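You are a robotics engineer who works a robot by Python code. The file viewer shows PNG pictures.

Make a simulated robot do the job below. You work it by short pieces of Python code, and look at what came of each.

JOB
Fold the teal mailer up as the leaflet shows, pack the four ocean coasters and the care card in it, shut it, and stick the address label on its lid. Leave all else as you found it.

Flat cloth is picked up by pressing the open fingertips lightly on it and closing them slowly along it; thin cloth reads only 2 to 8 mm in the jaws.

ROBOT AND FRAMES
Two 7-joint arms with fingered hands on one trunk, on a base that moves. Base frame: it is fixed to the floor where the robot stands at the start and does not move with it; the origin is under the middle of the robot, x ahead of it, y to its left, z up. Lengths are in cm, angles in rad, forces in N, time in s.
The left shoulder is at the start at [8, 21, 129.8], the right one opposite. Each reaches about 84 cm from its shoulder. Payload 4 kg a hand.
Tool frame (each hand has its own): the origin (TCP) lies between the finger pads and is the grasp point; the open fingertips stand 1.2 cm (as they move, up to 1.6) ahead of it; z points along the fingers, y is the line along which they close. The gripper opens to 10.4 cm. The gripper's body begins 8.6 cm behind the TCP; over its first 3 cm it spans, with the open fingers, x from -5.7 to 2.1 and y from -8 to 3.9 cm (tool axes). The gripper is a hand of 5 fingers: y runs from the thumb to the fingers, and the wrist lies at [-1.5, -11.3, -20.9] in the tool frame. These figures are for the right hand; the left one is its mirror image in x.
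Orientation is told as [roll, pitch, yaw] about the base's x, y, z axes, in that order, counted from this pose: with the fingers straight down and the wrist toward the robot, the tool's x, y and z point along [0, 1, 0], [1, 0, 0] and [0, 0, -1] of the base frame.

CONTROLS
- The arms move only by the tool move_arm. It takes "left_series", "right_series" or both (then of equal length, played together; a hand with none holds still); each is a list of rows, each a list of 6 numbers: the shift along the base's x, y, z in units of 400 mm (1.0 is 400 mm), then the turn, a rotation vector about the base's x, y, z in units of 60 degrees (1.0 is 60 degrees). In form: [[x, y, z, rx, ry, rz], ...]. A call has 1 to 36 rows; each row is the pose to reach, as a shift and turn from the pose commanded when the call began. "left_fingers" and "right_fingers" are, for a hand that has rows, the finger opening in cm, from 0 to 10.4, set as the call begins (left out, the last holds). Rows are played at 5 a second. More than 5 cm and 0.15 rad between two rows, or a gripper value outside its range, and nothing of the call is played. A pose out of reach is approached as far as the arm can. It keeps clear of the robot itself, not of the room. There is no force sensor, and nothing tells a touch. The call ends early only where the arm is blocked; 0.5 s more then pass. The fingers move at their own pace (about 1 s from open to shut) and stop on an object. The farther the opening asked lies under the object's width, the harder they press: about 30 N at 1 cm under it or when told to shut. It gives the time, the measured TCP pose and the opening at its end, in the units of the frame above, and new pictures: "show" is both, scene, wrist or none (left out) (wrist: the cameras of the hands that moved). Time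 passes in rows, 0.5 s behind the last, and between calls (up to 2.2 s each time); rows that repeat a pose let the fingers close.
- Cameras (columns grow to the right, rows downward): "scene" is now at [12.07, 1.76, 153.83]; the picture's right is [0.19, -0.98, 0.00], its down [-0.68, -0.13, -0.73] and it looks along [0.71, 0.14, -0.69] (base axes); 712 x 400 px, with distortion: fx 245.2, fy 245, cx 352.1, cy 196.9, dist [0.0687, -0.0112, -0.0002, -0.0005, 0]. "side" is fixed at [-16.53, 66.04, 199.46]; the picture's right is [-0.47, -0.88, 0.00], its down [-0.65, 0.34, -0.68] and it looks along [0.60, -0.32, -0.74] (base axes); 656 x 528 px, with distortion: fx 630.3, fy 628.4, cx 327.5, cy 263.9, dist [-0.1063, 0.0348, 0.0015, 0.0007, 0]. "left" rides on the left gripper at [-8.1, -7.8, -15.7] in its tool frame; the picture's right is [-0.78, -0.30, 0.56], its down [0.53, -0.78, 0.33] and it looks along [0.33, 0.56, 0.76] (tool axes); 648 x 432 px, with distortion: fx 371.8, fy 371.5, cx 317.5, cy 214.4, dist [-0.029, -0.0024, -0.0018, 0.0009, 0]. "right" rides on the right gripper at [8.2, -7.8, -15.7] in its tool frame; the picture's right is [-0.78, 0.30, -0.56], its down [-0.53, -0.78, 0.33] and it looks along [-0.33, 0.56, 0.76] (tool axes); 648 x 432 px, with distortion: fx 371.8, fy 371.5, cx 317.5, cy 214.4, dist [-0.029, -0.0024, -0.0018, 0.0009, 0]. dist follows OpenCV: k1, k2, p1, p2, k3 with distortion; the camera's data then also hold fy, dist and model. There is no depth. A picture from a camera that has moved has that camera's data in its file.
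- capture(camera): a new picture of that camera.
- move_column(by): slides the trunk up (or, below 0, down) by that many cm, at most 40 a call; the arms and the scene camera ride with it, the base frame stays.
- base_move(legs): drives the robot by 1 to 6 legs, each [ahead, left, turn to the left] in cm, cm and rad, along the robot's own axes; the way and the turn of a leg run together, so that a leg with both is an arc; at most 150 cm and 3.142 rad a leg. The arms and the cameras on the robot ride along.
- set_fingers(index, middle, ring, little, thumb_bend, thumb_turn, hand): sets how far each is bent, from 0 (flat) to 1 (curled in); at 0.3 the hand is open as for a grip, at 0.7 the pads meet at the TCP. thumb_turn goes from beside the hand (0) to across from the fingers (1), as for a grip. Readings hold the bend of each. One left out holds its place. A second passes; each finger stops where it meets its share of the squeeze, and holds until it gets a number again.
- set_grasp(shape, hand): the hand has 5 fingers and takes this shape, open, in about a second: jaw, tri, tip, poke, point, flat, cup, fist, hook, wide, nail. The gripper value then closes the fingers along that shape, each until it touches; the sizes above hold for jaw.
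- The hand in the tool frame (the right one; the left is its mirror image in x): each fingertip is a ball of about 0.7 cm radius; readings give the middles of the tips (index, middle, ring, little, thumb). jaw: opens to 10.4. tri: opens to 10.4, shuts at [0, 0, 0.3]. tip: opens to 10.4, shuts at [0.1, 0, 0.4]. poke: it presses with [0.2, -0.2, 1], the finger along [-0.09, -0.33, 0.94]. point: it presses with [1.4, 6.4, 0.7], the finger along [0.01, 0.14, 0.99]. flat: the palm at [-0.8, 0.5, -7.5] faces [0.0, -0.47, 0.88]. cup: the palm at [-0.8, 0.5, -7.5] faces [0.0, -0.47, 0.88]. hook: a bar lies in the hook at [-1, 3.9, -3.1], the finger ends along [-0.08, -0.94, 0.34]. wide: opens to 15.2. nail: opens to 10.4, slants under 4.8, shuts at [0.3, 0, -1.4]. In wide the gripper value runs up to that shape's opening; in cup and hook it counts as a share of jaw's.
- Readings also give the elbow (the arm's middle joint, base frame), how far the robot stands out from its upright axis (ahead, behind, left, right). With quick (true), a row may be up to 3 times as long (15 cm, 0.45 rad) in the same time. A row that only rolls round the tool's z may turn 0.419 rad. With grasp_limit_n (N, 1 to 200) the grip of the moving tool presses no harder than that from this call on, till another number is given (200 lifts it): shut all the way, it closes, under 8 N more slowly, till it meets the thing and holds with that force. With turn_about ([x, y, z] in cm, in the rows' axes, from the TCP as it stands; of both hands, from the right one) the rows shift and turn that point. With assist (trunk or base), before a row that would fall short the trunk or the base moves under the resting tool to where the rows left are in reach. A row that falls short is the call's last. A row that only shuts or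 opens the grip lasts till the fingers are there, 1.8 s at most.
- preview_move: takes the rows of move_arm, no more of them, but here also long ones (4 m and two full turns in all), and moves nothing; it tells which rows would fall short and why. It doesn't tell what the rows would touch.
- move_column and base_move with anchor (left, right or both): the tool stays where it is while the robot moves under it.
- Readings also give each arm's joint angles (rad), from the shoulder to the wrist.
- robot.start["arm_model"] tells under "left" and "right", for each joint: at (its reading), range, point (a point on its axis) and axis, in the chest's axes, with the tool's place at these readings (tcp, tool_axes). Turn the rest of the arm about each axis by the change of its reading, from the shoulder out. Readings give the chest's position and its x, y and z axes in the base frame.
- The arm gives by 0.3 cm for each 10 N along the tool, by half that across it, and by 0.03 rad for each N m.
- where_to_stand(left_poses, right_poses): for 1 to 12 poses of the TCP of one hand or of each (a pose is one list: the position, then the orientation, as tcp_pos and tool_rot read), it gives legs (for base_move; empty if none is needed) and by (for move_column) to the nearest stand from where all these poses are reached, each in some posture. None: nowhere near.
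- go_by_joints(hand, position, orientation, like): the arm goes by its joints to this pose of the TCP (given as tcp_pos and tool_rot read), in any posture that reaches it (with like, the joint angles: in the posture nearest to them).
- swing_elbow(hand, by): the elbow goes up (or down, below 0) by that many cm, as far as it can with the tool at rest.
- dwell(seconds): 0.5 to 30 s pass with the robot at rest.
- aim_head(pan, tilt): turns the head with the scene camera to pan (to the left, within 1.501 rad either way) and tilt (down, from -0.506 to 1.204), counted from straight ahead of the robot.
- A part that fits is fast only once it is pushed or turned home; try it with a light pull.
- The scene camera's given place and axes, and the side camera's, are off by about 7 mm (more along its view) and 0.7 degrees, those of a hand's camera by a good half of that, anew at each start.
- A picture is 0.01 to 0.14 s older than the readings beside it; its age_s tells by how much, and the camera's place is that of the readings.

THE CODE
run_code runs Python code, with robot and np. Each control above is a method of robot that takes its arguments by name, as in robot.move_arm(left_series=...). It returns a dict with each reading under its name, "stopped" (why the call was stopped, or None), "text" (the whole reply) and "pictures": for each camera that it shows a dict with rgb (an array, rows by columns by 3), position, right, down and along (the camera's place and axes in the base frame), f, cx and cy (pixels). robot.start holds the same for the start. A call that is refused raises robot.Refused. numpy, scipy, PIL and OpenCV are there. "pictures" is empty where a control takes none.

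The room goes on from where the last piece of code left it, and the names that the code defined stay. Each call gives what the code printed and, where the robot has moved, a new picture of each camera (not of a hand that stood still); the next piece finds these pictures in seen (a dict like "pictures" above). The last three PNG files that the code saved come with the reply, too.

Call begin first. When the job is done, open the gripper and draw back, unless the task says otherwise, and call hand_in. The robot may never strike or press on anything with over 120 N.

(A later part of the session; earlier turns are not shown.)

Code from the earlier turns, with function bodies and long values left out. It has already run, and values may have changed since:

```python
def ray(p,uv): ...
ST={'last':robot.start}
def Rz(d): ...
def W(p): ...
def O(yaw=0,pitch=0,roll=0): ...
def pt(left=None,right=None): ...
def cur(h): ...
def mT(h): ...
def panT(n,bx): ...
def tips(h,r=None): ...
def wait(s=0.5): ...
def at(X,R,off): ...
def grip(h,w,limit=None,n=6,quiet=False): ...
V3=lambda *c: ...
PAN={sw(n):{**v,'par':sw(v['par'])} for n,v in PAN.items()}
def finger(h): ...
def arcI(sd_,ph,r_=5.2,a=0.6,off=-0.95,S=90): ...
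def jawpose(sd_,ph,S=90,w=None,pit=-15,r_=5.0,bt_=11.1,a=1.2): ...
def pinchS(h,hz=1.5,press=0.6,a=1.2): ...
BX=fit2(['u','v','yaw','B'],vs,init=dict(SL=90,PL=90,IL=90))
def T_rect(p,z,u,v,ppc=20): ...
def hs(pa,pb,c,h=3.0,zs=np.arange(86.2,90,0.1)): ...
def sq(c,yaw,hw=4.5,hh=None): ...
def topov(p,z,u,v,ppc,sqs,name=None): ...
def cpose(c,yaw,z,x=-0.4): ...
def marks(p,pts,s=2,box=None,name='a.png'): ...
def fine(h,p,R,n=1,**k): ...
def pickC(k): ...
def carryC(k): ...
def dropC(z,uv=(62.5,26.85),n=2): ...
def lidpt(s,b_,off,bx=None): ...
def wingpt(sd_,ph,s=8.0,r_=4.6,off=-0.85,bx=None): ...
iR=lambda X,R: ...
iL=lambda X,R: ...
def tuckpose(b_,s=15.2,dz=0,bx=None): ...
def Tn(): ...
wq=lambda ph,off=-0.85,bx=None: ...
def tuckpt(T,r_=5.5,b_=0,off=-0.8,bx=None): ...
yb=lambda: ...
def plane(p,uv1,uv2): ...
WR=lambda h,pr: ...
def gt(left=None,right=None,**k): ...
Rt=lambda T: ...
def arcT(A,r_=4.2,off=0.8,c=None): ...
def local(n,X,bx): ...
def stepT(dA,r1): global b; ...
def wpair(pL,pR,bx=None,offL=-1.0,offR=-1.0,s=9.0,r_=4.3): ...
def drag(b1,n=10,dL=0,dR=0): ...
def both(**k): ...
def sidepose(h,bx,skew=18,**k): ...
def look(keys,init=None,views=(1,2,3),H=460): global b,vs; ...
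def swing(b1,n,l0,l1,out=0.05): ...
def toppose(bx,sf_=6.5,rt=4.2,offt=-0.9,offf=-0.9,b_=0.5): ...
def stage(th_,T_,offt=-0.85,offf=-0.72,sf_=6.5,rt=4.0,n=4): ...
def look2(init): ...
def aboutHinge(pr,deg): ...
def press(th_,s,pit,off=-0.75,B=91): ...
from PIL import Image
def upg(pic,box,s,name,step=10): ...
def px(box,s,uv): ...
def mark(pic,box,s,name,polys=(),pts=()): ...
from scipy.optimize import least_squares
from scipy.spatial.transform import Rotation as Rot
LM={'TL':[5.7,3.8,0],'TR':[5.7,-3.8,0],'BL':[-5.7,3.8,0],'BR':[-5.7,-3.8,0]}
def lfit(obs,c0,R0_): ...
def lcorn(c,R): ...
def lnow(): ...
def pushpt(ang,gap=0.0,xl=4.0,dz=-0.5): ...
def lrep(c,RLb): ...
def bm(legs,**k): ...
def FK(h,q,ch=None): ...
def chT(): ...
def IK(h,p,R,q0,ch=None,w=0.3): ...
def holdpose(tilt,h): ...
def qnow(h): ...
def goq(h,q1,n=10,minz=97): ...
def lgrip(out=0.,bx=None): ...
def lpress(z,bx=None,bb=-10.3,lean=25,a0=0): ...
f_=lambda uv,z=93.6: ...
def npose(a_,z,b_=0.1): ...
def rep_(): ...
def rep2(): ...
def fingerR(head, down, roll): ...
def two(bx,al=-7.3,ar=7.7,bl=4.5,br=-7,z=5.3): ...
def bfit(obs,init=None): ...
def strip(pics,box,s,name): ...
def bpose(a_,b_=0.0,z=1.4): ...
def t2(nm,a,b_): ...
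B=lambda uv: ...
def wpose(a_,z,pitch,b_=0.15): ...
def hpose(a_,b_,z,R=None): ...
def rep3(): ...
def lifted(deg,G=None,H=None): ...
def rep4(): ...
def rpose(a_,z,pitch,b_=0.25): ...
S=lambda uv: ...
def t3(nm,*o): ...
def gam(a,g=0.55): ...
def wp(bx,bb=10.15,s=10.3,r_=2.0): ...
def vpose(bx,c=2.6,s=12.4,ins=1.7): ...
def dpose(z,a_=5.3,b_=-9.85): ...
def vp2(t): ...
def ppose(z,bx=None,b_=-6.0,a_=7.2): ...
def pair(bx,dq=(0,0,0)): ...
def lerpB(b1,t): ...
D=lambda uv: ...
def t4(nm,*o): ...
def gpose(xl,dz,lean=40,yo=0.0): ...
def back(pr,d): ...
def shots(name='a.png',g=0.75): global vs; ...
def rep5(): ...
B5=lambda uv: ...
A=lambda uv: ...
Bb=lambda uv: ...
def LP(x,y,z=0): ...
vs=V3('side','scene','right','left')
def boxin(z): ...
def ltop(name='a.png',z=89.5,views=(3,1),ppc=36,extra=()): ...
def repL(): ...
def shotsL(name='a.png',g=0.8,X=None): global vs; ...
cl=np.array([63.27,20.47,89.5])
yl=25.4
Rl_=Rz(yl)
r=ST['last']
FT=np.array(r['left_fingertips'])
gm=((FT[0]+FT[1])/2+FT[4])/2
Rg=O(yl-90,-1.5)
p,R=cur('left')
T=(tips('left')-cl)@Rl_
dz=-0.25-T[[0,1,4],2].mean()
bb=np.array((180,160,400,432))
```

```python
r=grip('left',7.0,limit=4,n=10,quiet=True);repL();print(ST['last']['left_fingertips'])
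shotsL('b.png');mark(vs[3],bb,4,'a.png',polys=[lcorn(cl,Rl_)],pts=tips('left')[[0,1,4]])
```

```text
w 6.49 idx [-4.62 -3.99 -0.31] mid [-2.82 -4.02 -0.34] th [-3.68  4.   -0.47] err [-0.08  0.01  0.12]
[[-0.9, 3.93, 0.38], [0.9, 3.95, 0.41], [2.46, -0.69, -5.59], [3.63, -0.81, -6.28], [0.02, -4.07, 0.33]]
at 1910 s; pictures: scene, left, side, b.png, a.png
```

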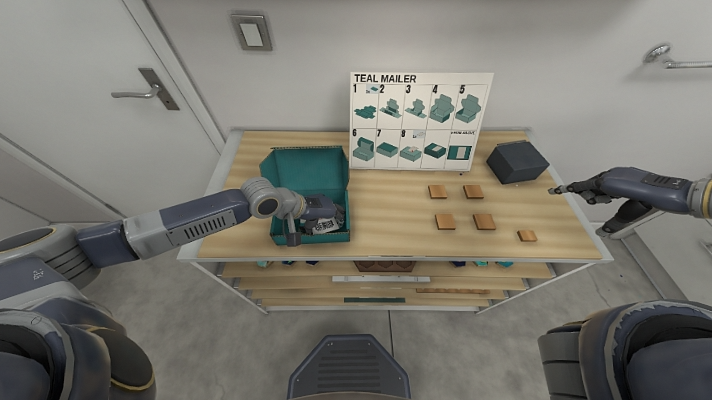

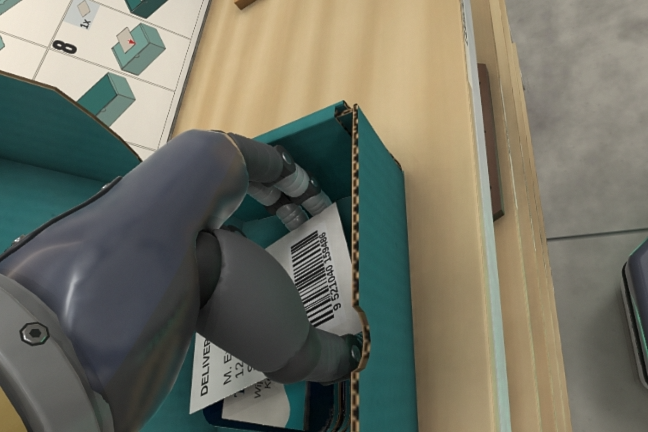

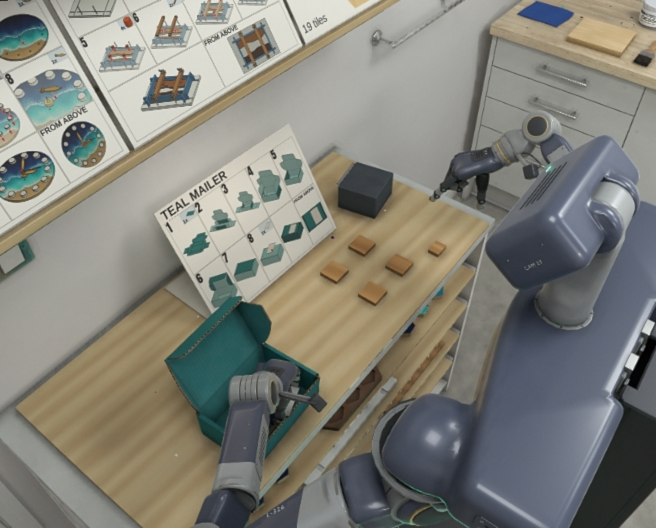

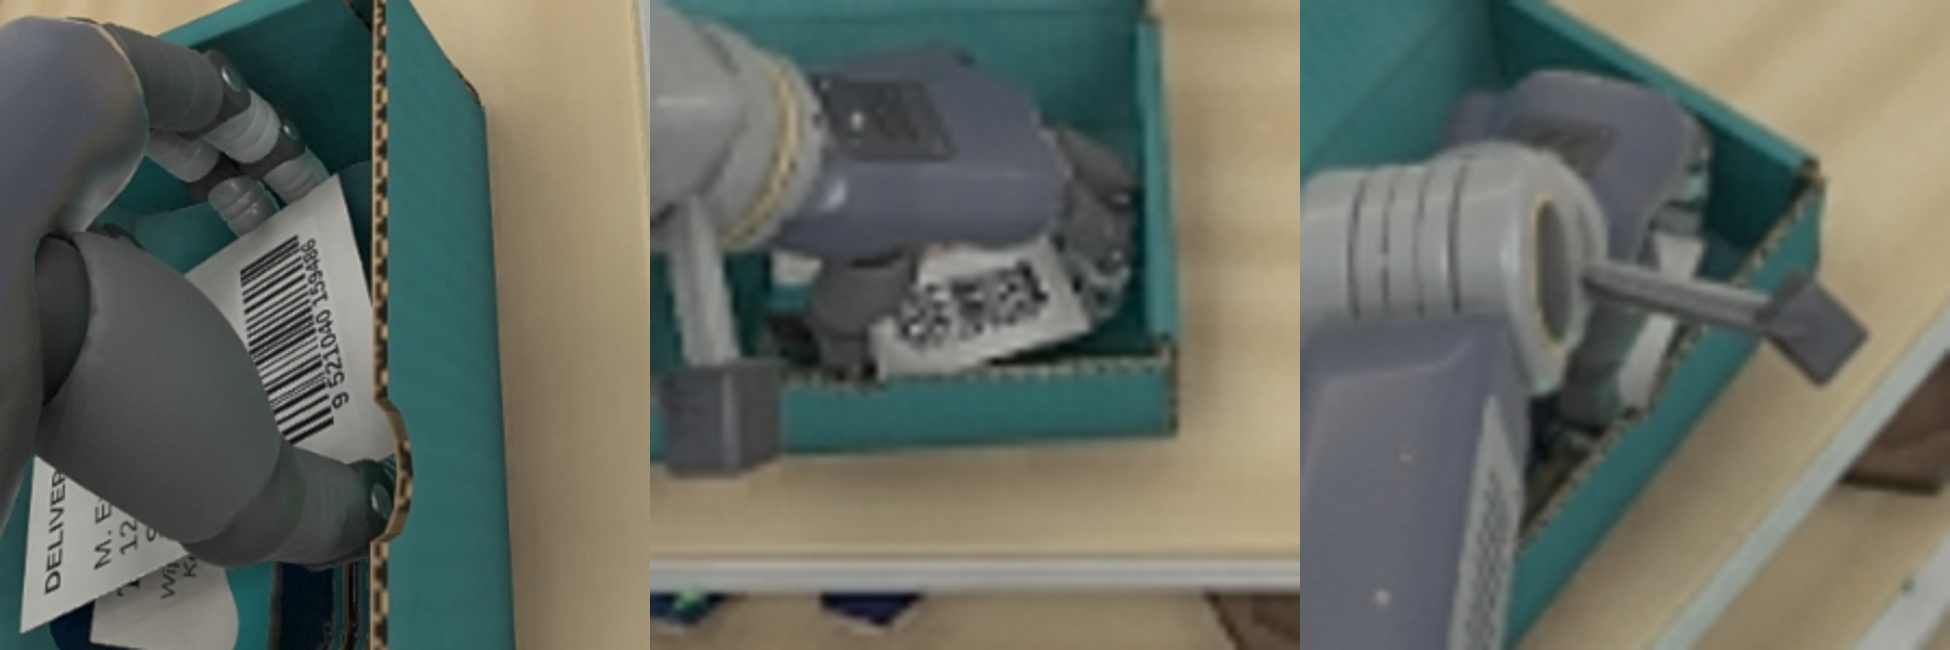

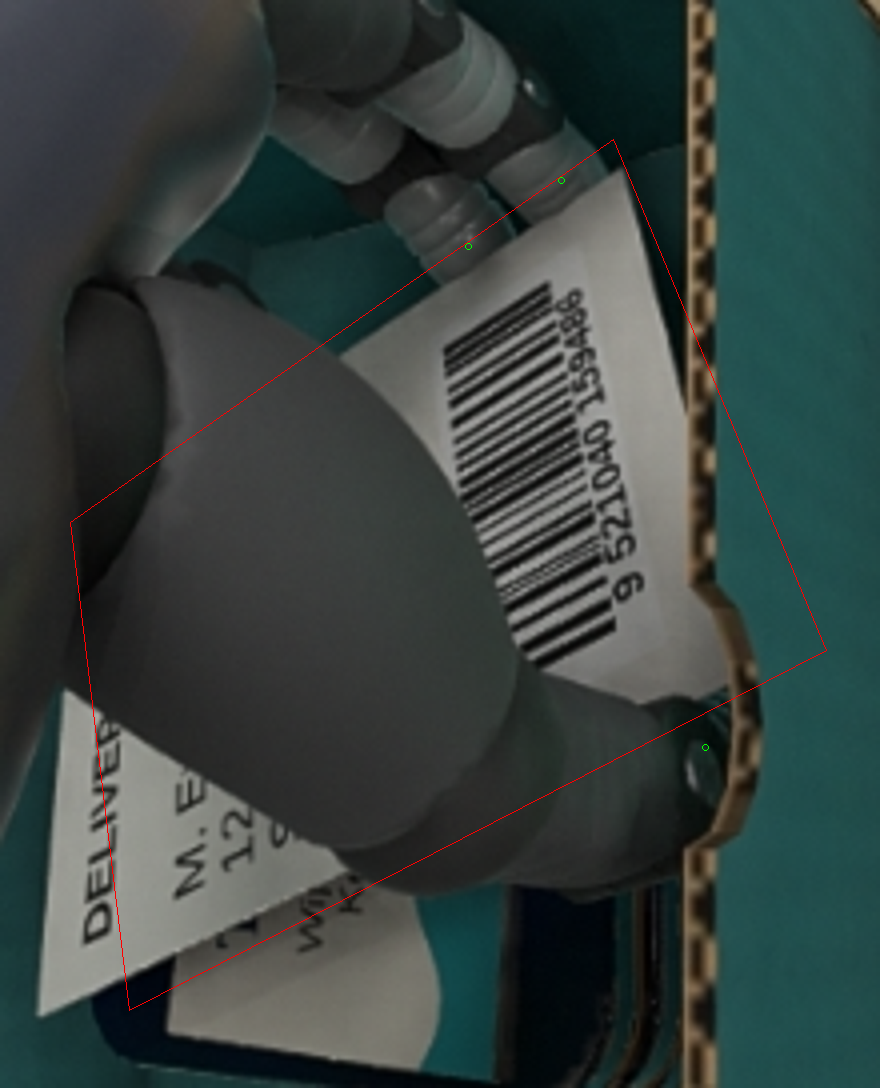

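```python
ED={'L':('TL','BL'),'R':('TR','BR'),'T':('TL','TR'),'B':('BL','BR')}
def lfit2(obs,c0,R0_):
    def f(x):
        R=Rot.from_rotvec(x[3:]).as_matrix()@R0_;out=[]
        for pic,k,uv in obs:
            o,d=ray(pic,uv)
            if k in LM:
                X=W(x[:3]+R@np.array(LM[k]))-o;out+=list(X-d*(X@d))
            else:
                A,B=[W(x[:3]+R@np.array(LM[q])) for q in ED[k]];n=np.cross(B-A,d);out.append((A-o)@n/np.linalg.norm(n))
        return out
    s=least_squares(f,np.r_[c0,0,0,0]);R=Rot.from_rotvec(s.x[3:]).as_matrix()@R0_
    print('fit res',np.abs(s.fun).max().round(3),'c',s.x[:3].round(2),'ypr',Rot.from_matrix(R).as_euler('ZYX',degrees=True).round(1));return s.x[:3],R
P=lambda *uv:px(bb,4,uv)
obs=[(vs[3],'TL',P(38,1016)),(vs[3],'BR',P(624,168)),(vs[3],'R',P(342,355)),(vs[3],'L',P(338,858)),(vs[3],'L',P(728,690)),(vs[3],'T',P(63,690)),(vs[3],'B',P(688,420))]
c2,R2=lfit2(obs,cl,Rl_)
print(((tips('left')-c2)@R2).round(2)); print(np.array(lcorn(c2,R2)).round(2))
mark(vs[3],bb,4,'a.png',polys=[lcorn(c2,R2)],pts=tips('left')[[0,1,4]])
mark(vs[1],np.array((285,190,355,250)),12,'b.png',polys=[lcorn(c2,R2)],pts=tips('left')[[0,1,4]])
r=wait(1.0);print(r['left_gripper_width'],r['left_bend'])
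```

```text
fit res 0.12 c [63.4  20.68 90.07] ypr [23.4  0.4 11.2]
[[-4.67 -4.38 -0.05]
 [-2.87 -4.35 -0.08]
 [-1.5   1.55  4.75]
 [-0.34  1.85  5.39]
 [-4.01  3.46 -1.77]]
[[67.16 26.36 90.77]
 [70.11 19.52 89.29]
 [59.65 14.99 89.37]
 [56.69 21.84 90.85]]
6.49 [0.45, 0.44, 0.96, 0.97, 0.45, 0.99]
at 1911 s; pictures: scene, side, a.png, b.png
```

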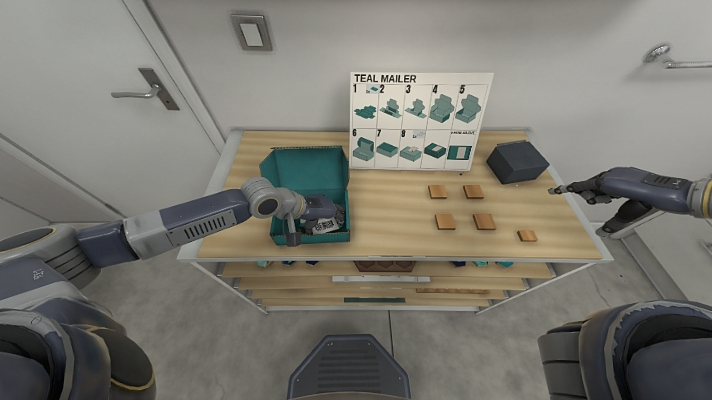

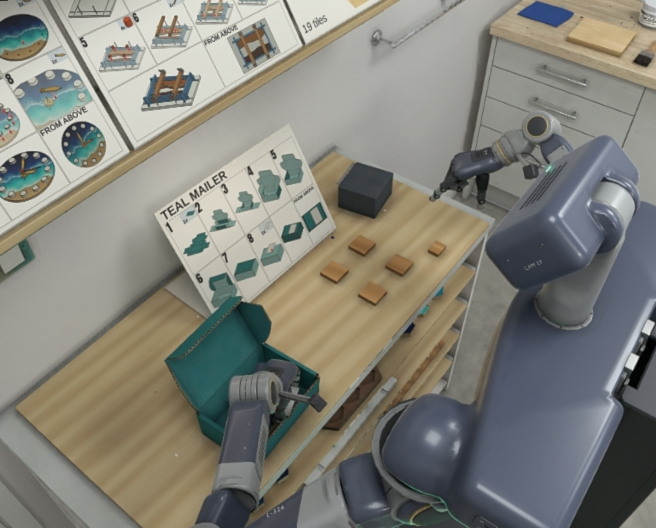

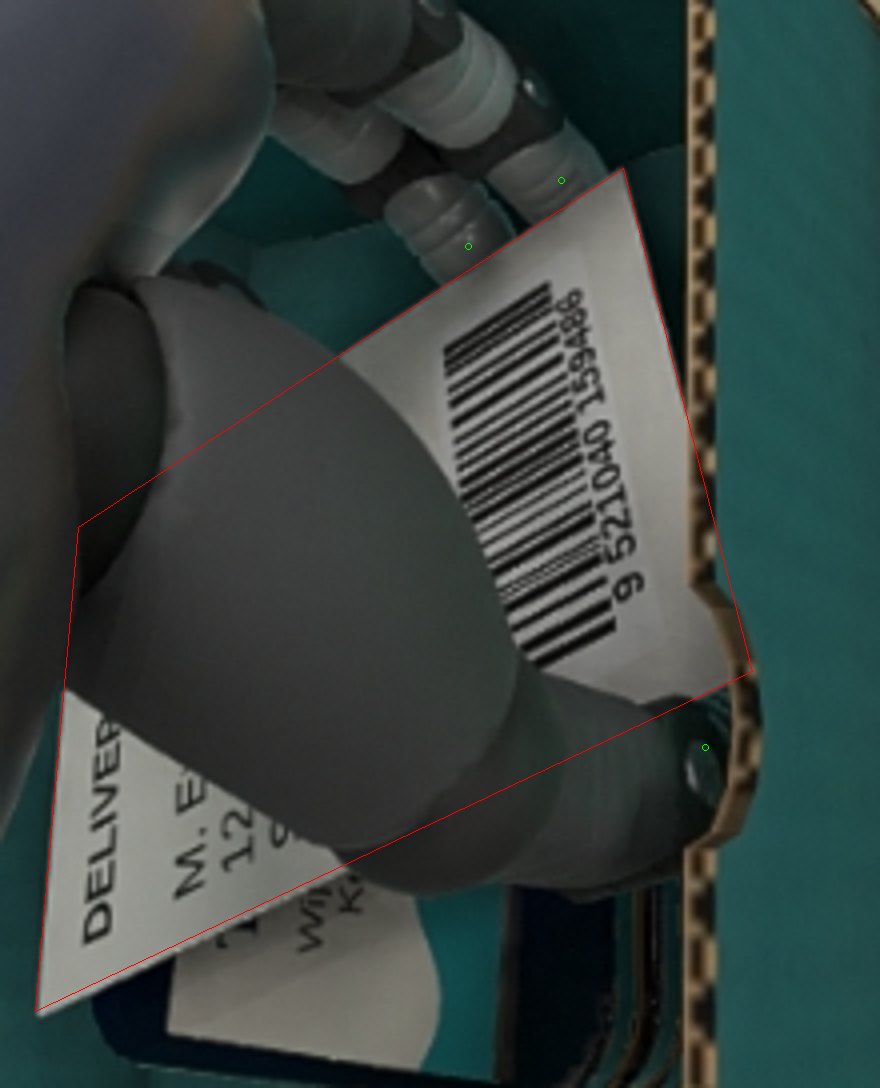

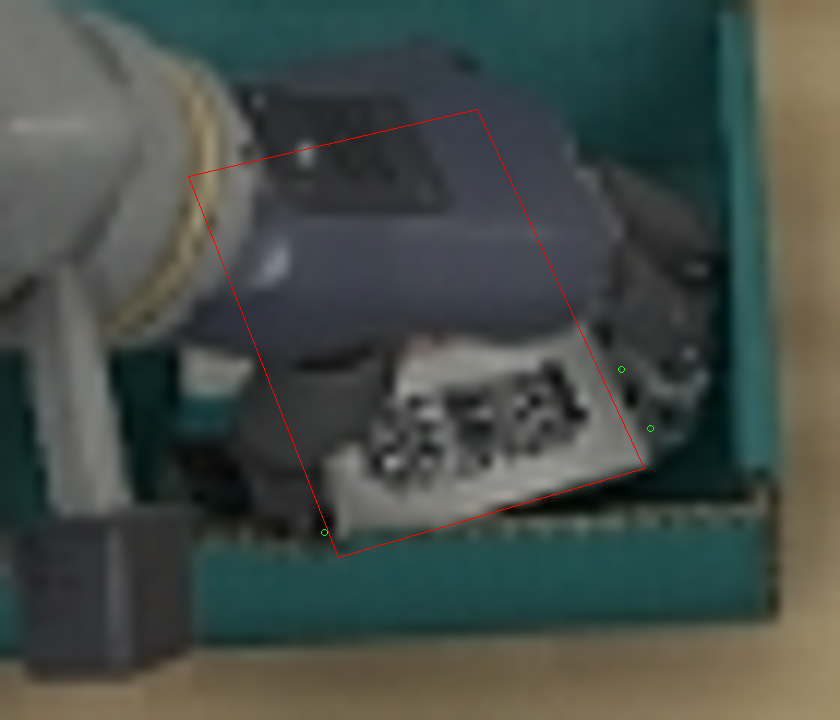

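```python
pL,RL=mT('left');LinH=(RL.T@(c2-pL),RL.T@R2)
ims=[np.array(topov(vs[i],87.3,(80,54),(-8,-34),26,[])) for i in (0,1)]
Image.fromarray(np.hstack(ims)).save('a.png')
```

```text
at 1911 s; pictures: a.png
```

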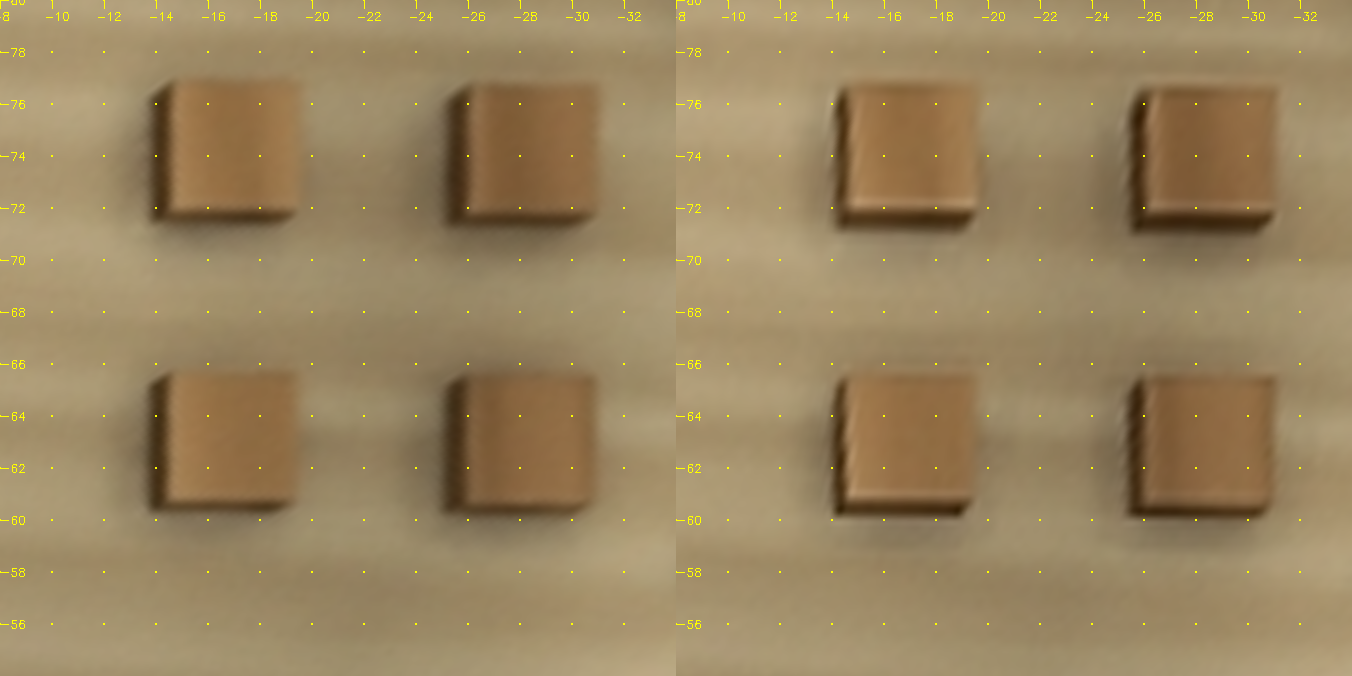

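```python
p,R=cur('left')
pt(left=[(p+[0,0,8],R),(p+[-5,0,9],R),((59.3,-17,97),O(-80,-1.5)),((59.3,-17,87.4),O(-88,-1.5))])
gt(left=[(p+[0,0,2.0],R)],step=0.6,quiet=True)
def Lnow(h='left'):
    p,R=mT(h);return p+R@LinH[0],R@LinH[1]
vs=V3('side','scene','right','left')
mark(vs[3],bb,4,'a.png',polys=[lcorn(*Lnow())],pts=tips('left')[[0,1,4]]);print(ST['last']['left_gripper_width'])
```

```text
every row is in reach
left fingertips at the last pose, as now bent (base frame): [[61.9, 6.2, 87.2], [63.5, 7.0, 87.2], [62.6, 12.1, 93.1], [63.6, 12.7, 93.8], [58.9, 13.8, 87.1]]
6.49
at 1912 s; pictures: scene, left, side, a.png
```

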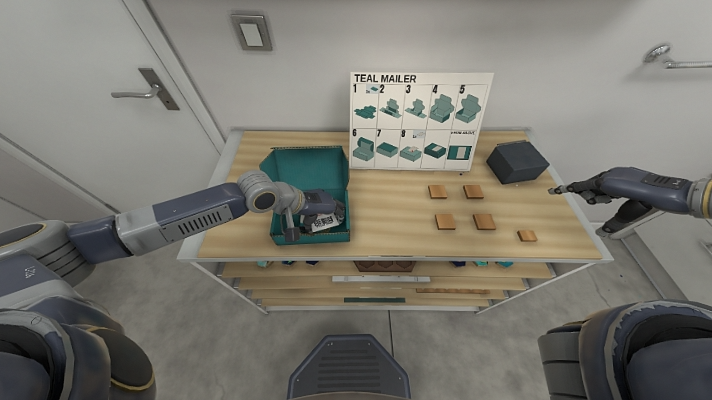

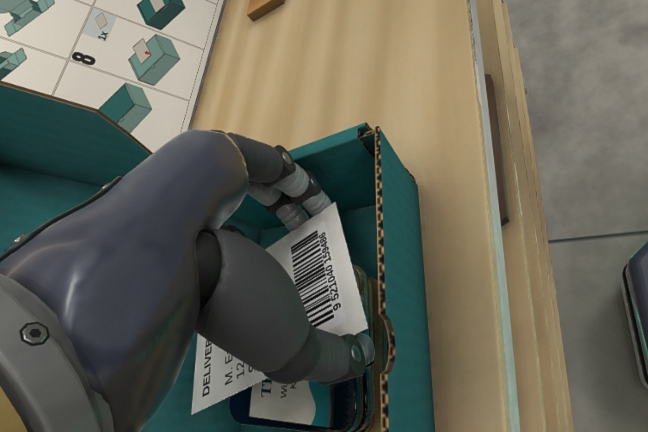

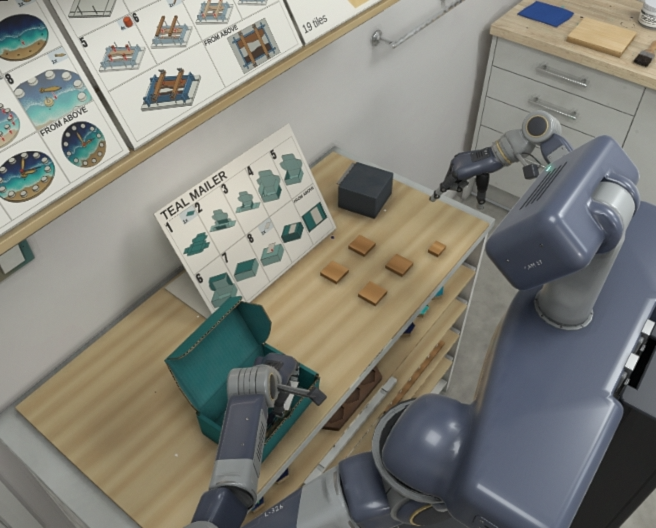

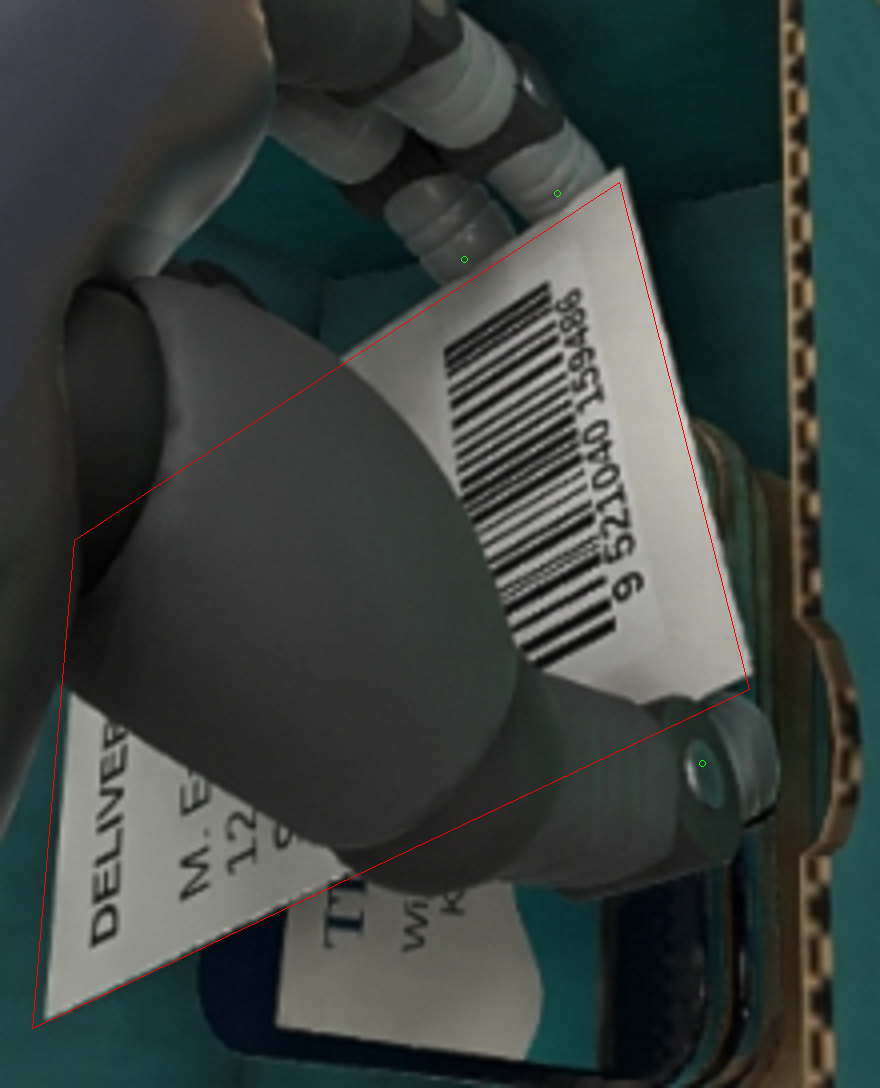

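```python
print(PAN['wR']); 
for n in ('wR','wL','T'):
    R_,t_=panT(n,BX)
    poly=PAN[n][-1] if not isinstance(PAN[n],dict) else None
    try:
        print(n,np.array([R_@np.array([q[0],q[1],0.])+t_ for q in poly]).round(1).tolist())
    except Exception as e: print(e)
```

```text
{'par': 'lid', 'poly': array([[-14.  ,   9.25,   0.  ],
       [-14.4 ,  11.  ,   0.  ],
       [-15.6 ,  12.6 ,   0.  ],
       [-17.3 ,  14.1 ,   0.  ],
       [-19.6 ,  15.45,   0.  ],
       [-24.05,  15.45,   0.  ],
       [-26.1 ,   9.25,   0.  ]]), 'hp': array([0.  , 9.25, 0.  ]), 'ax': array([1., 0., 0.])}
'NoneType' object is not iterable
'NoneType' object is not iterable
'NoneType' object is not iterable
at 1912 s; pictures: none, as the robot has not moved
```

```python
for n in ('wR','wL','T'):
    R_,t_=panT(n,BX);print(n,(PAN[n]['poly']@R_.T+t_).round(1).tolist())
```

```text
wR [[71.5, 13.9, 93.5], [70.2, 13.3, 94.6], [69.3, 12.8, 96.3], [68.8, 12.3, 98.5], [68.6, 11.8, 101.1], [70.5, 11.9, 105.1], [76.6, 14.1, 104.5]]
wL [[70.7, 32.4, 93.5], [69.4, 33.0, 94.6], [68.5, 33.5, 96.3], [68.0, 34.0, 98.4], [67.8, 34.5, 101.1], [69.7, 34.6, 105.1], [75.9, 32.6, 104.5]]
T [[76.9, 14.6, 105.1], [73.3, 14.4, 107.8], [72.2, 15.0, 108.6], [71.6, 16.4, 109.0], [71.1, 29.9, 109.0], [71.5, 31.4, 108.6], [72.6, 32.0, 107.8], [76.2, 32.1, 105.1]]
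at 1912 s; pictures: none, as the robot has not moved
```

```python
p,R=cur('left')
Rp=O(-88,-1.5)
def handfor(c,R): return np.array(c,float)-R@LinH[0]
pk=handfor((63.2,-17.0,0),Rp);pk[2]=87.4;print(pk)
gt(left=[((p[0],p[1],96.5),R),((57.8,19.5,96.5),O(-84,-1.5)),((57.8,2,96.5),O(-86,-1.5)),((pk[0],-12,92),Rp),(pk+[0,0,2.5],Rp)],step=2.0,rstep=0.06)
shotsL('b.png');mark(vs[3],bb,4,'a.png',polys=[lcorn(*Lnow())],pts=tips('left')[[0,1,4]])
print(np.array(lcorn(*Lnow())).round(2),tips('left')[[0,1,4]].round(2))
```

```text
[ 59.3  -17.33  87.4 ]
  left tcpT [ 59.06 -17.31  89.85] err [-0.24  0.02 -0.05] rerr° [-0.2 -0.1 -0.1] w 6.49 q [-0.48  1.2  -1.46  0.66  1.6  -0.73 -0.57] elbT [ 50.  23. 117.]
[[ 68.67 -13.25  91.16]
 [ 68.66 -20.71  89.7 ]
 [ 57.26 -20.72  89.75]
 [ 57.27 -13.26  91.21]] [[ 58.29 -21.28  89.58]
 [ 60.09 -21.24  89.56]
 [ 58.95 -13.26  89.4 ]]
at 1919 s; pictures: scene, left, side, b.png, a.png
```

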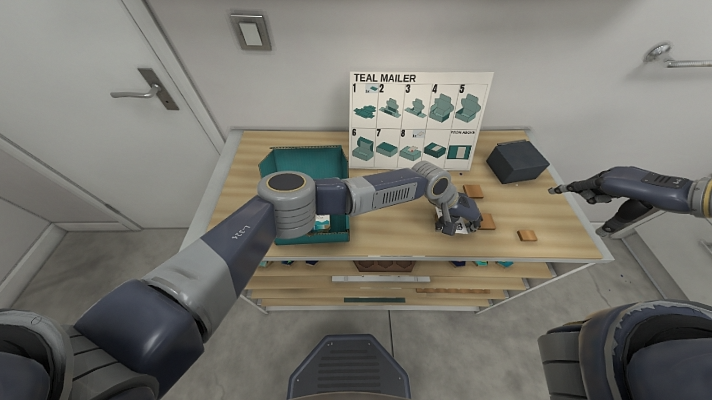

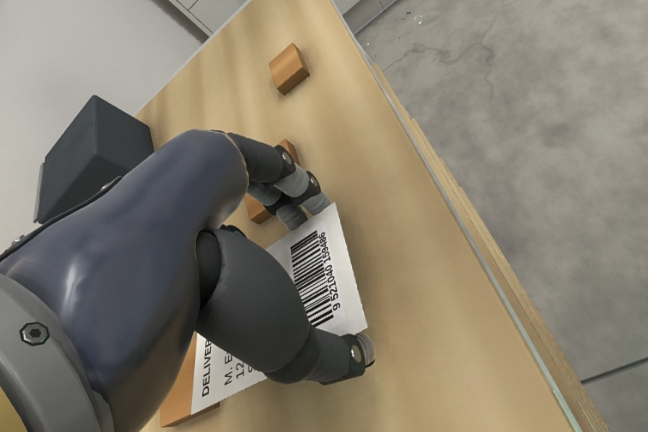

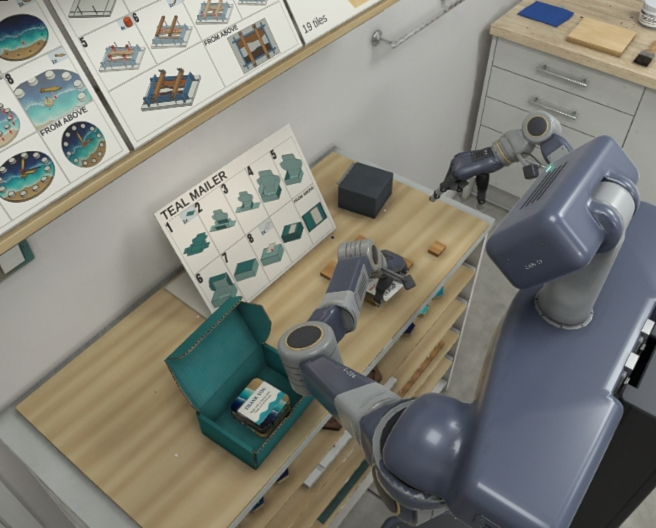

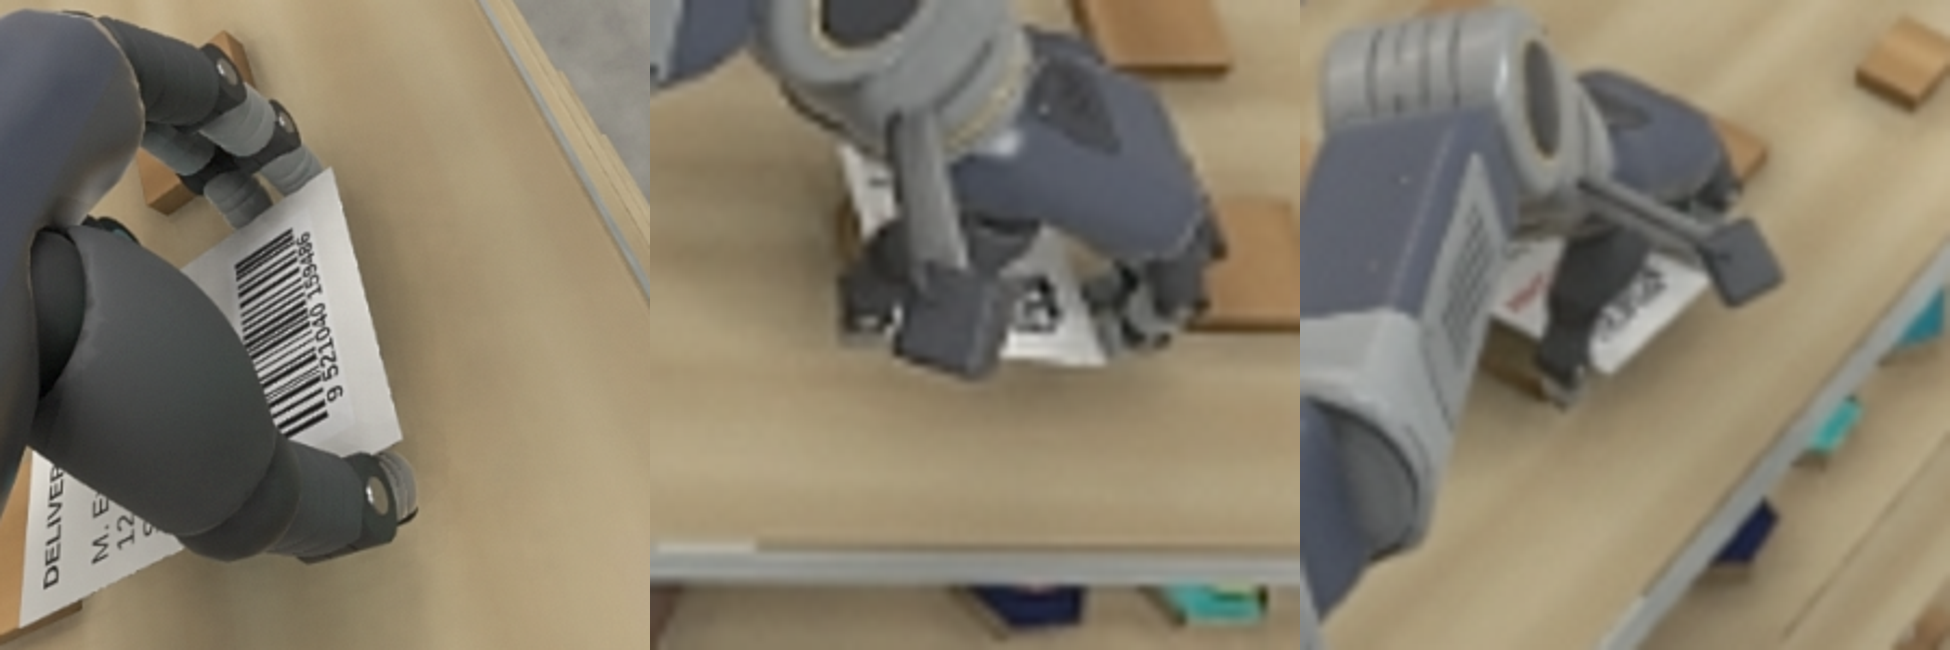

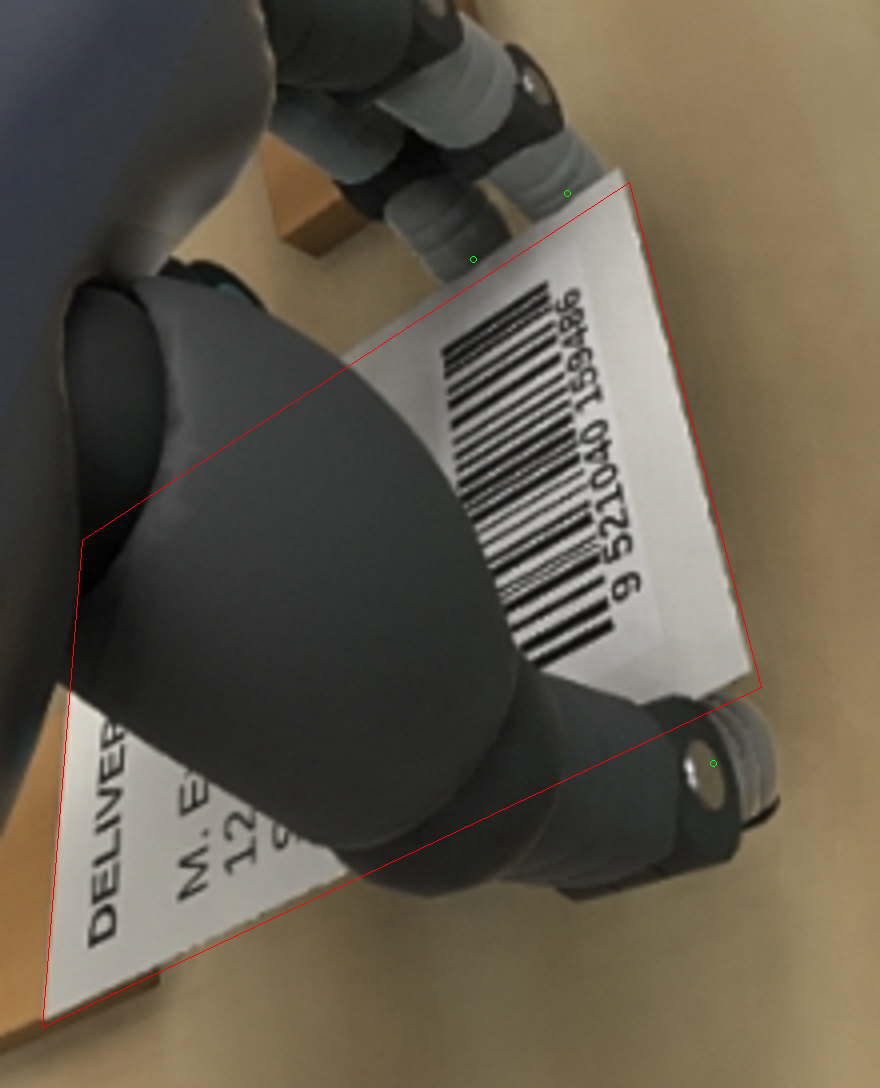

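```python
p,R=cur('left')
gt(left=[(p+[0.2,0,-2.15],R)],step=0.5)
print(np.array(lcorn(*Lnow())).round(2),tips('left')[[0,1,4]].round(2))
grip('left',7.6,n=3,quiet=True);print(ST['last']['left_gripper_width'])
grip('left',8.8,n=4,quiet=True);print(ST['last']['left_gripper_width'])
shotsL('b.png')
```

```text
left tcpT [ 59.5  -17.34  87.77] err [ 0.   -0.01  0.02] rerr° [-0.2 -0.2 -0.2] w 6.49 q [-0.52  1.16 -1.45  0.57  1.66 -0.7  -0.67] elbT [ 49.  21. 116.]
[[ 69.11 -13.29  89.1 ]
 [ 69.1  -20.75  87.64]
 [ 57.7  -20.75  87.67]
 [ 57.71 -13.29  89.12]] [[ 58.73 -21.31  87.51]
 [ 60.53 -21.27  87.48]
 [ 59.39 -13.29  87.32]]
7.39
8.58
at 1923 s; pictures: scene, left, side, b.png
```

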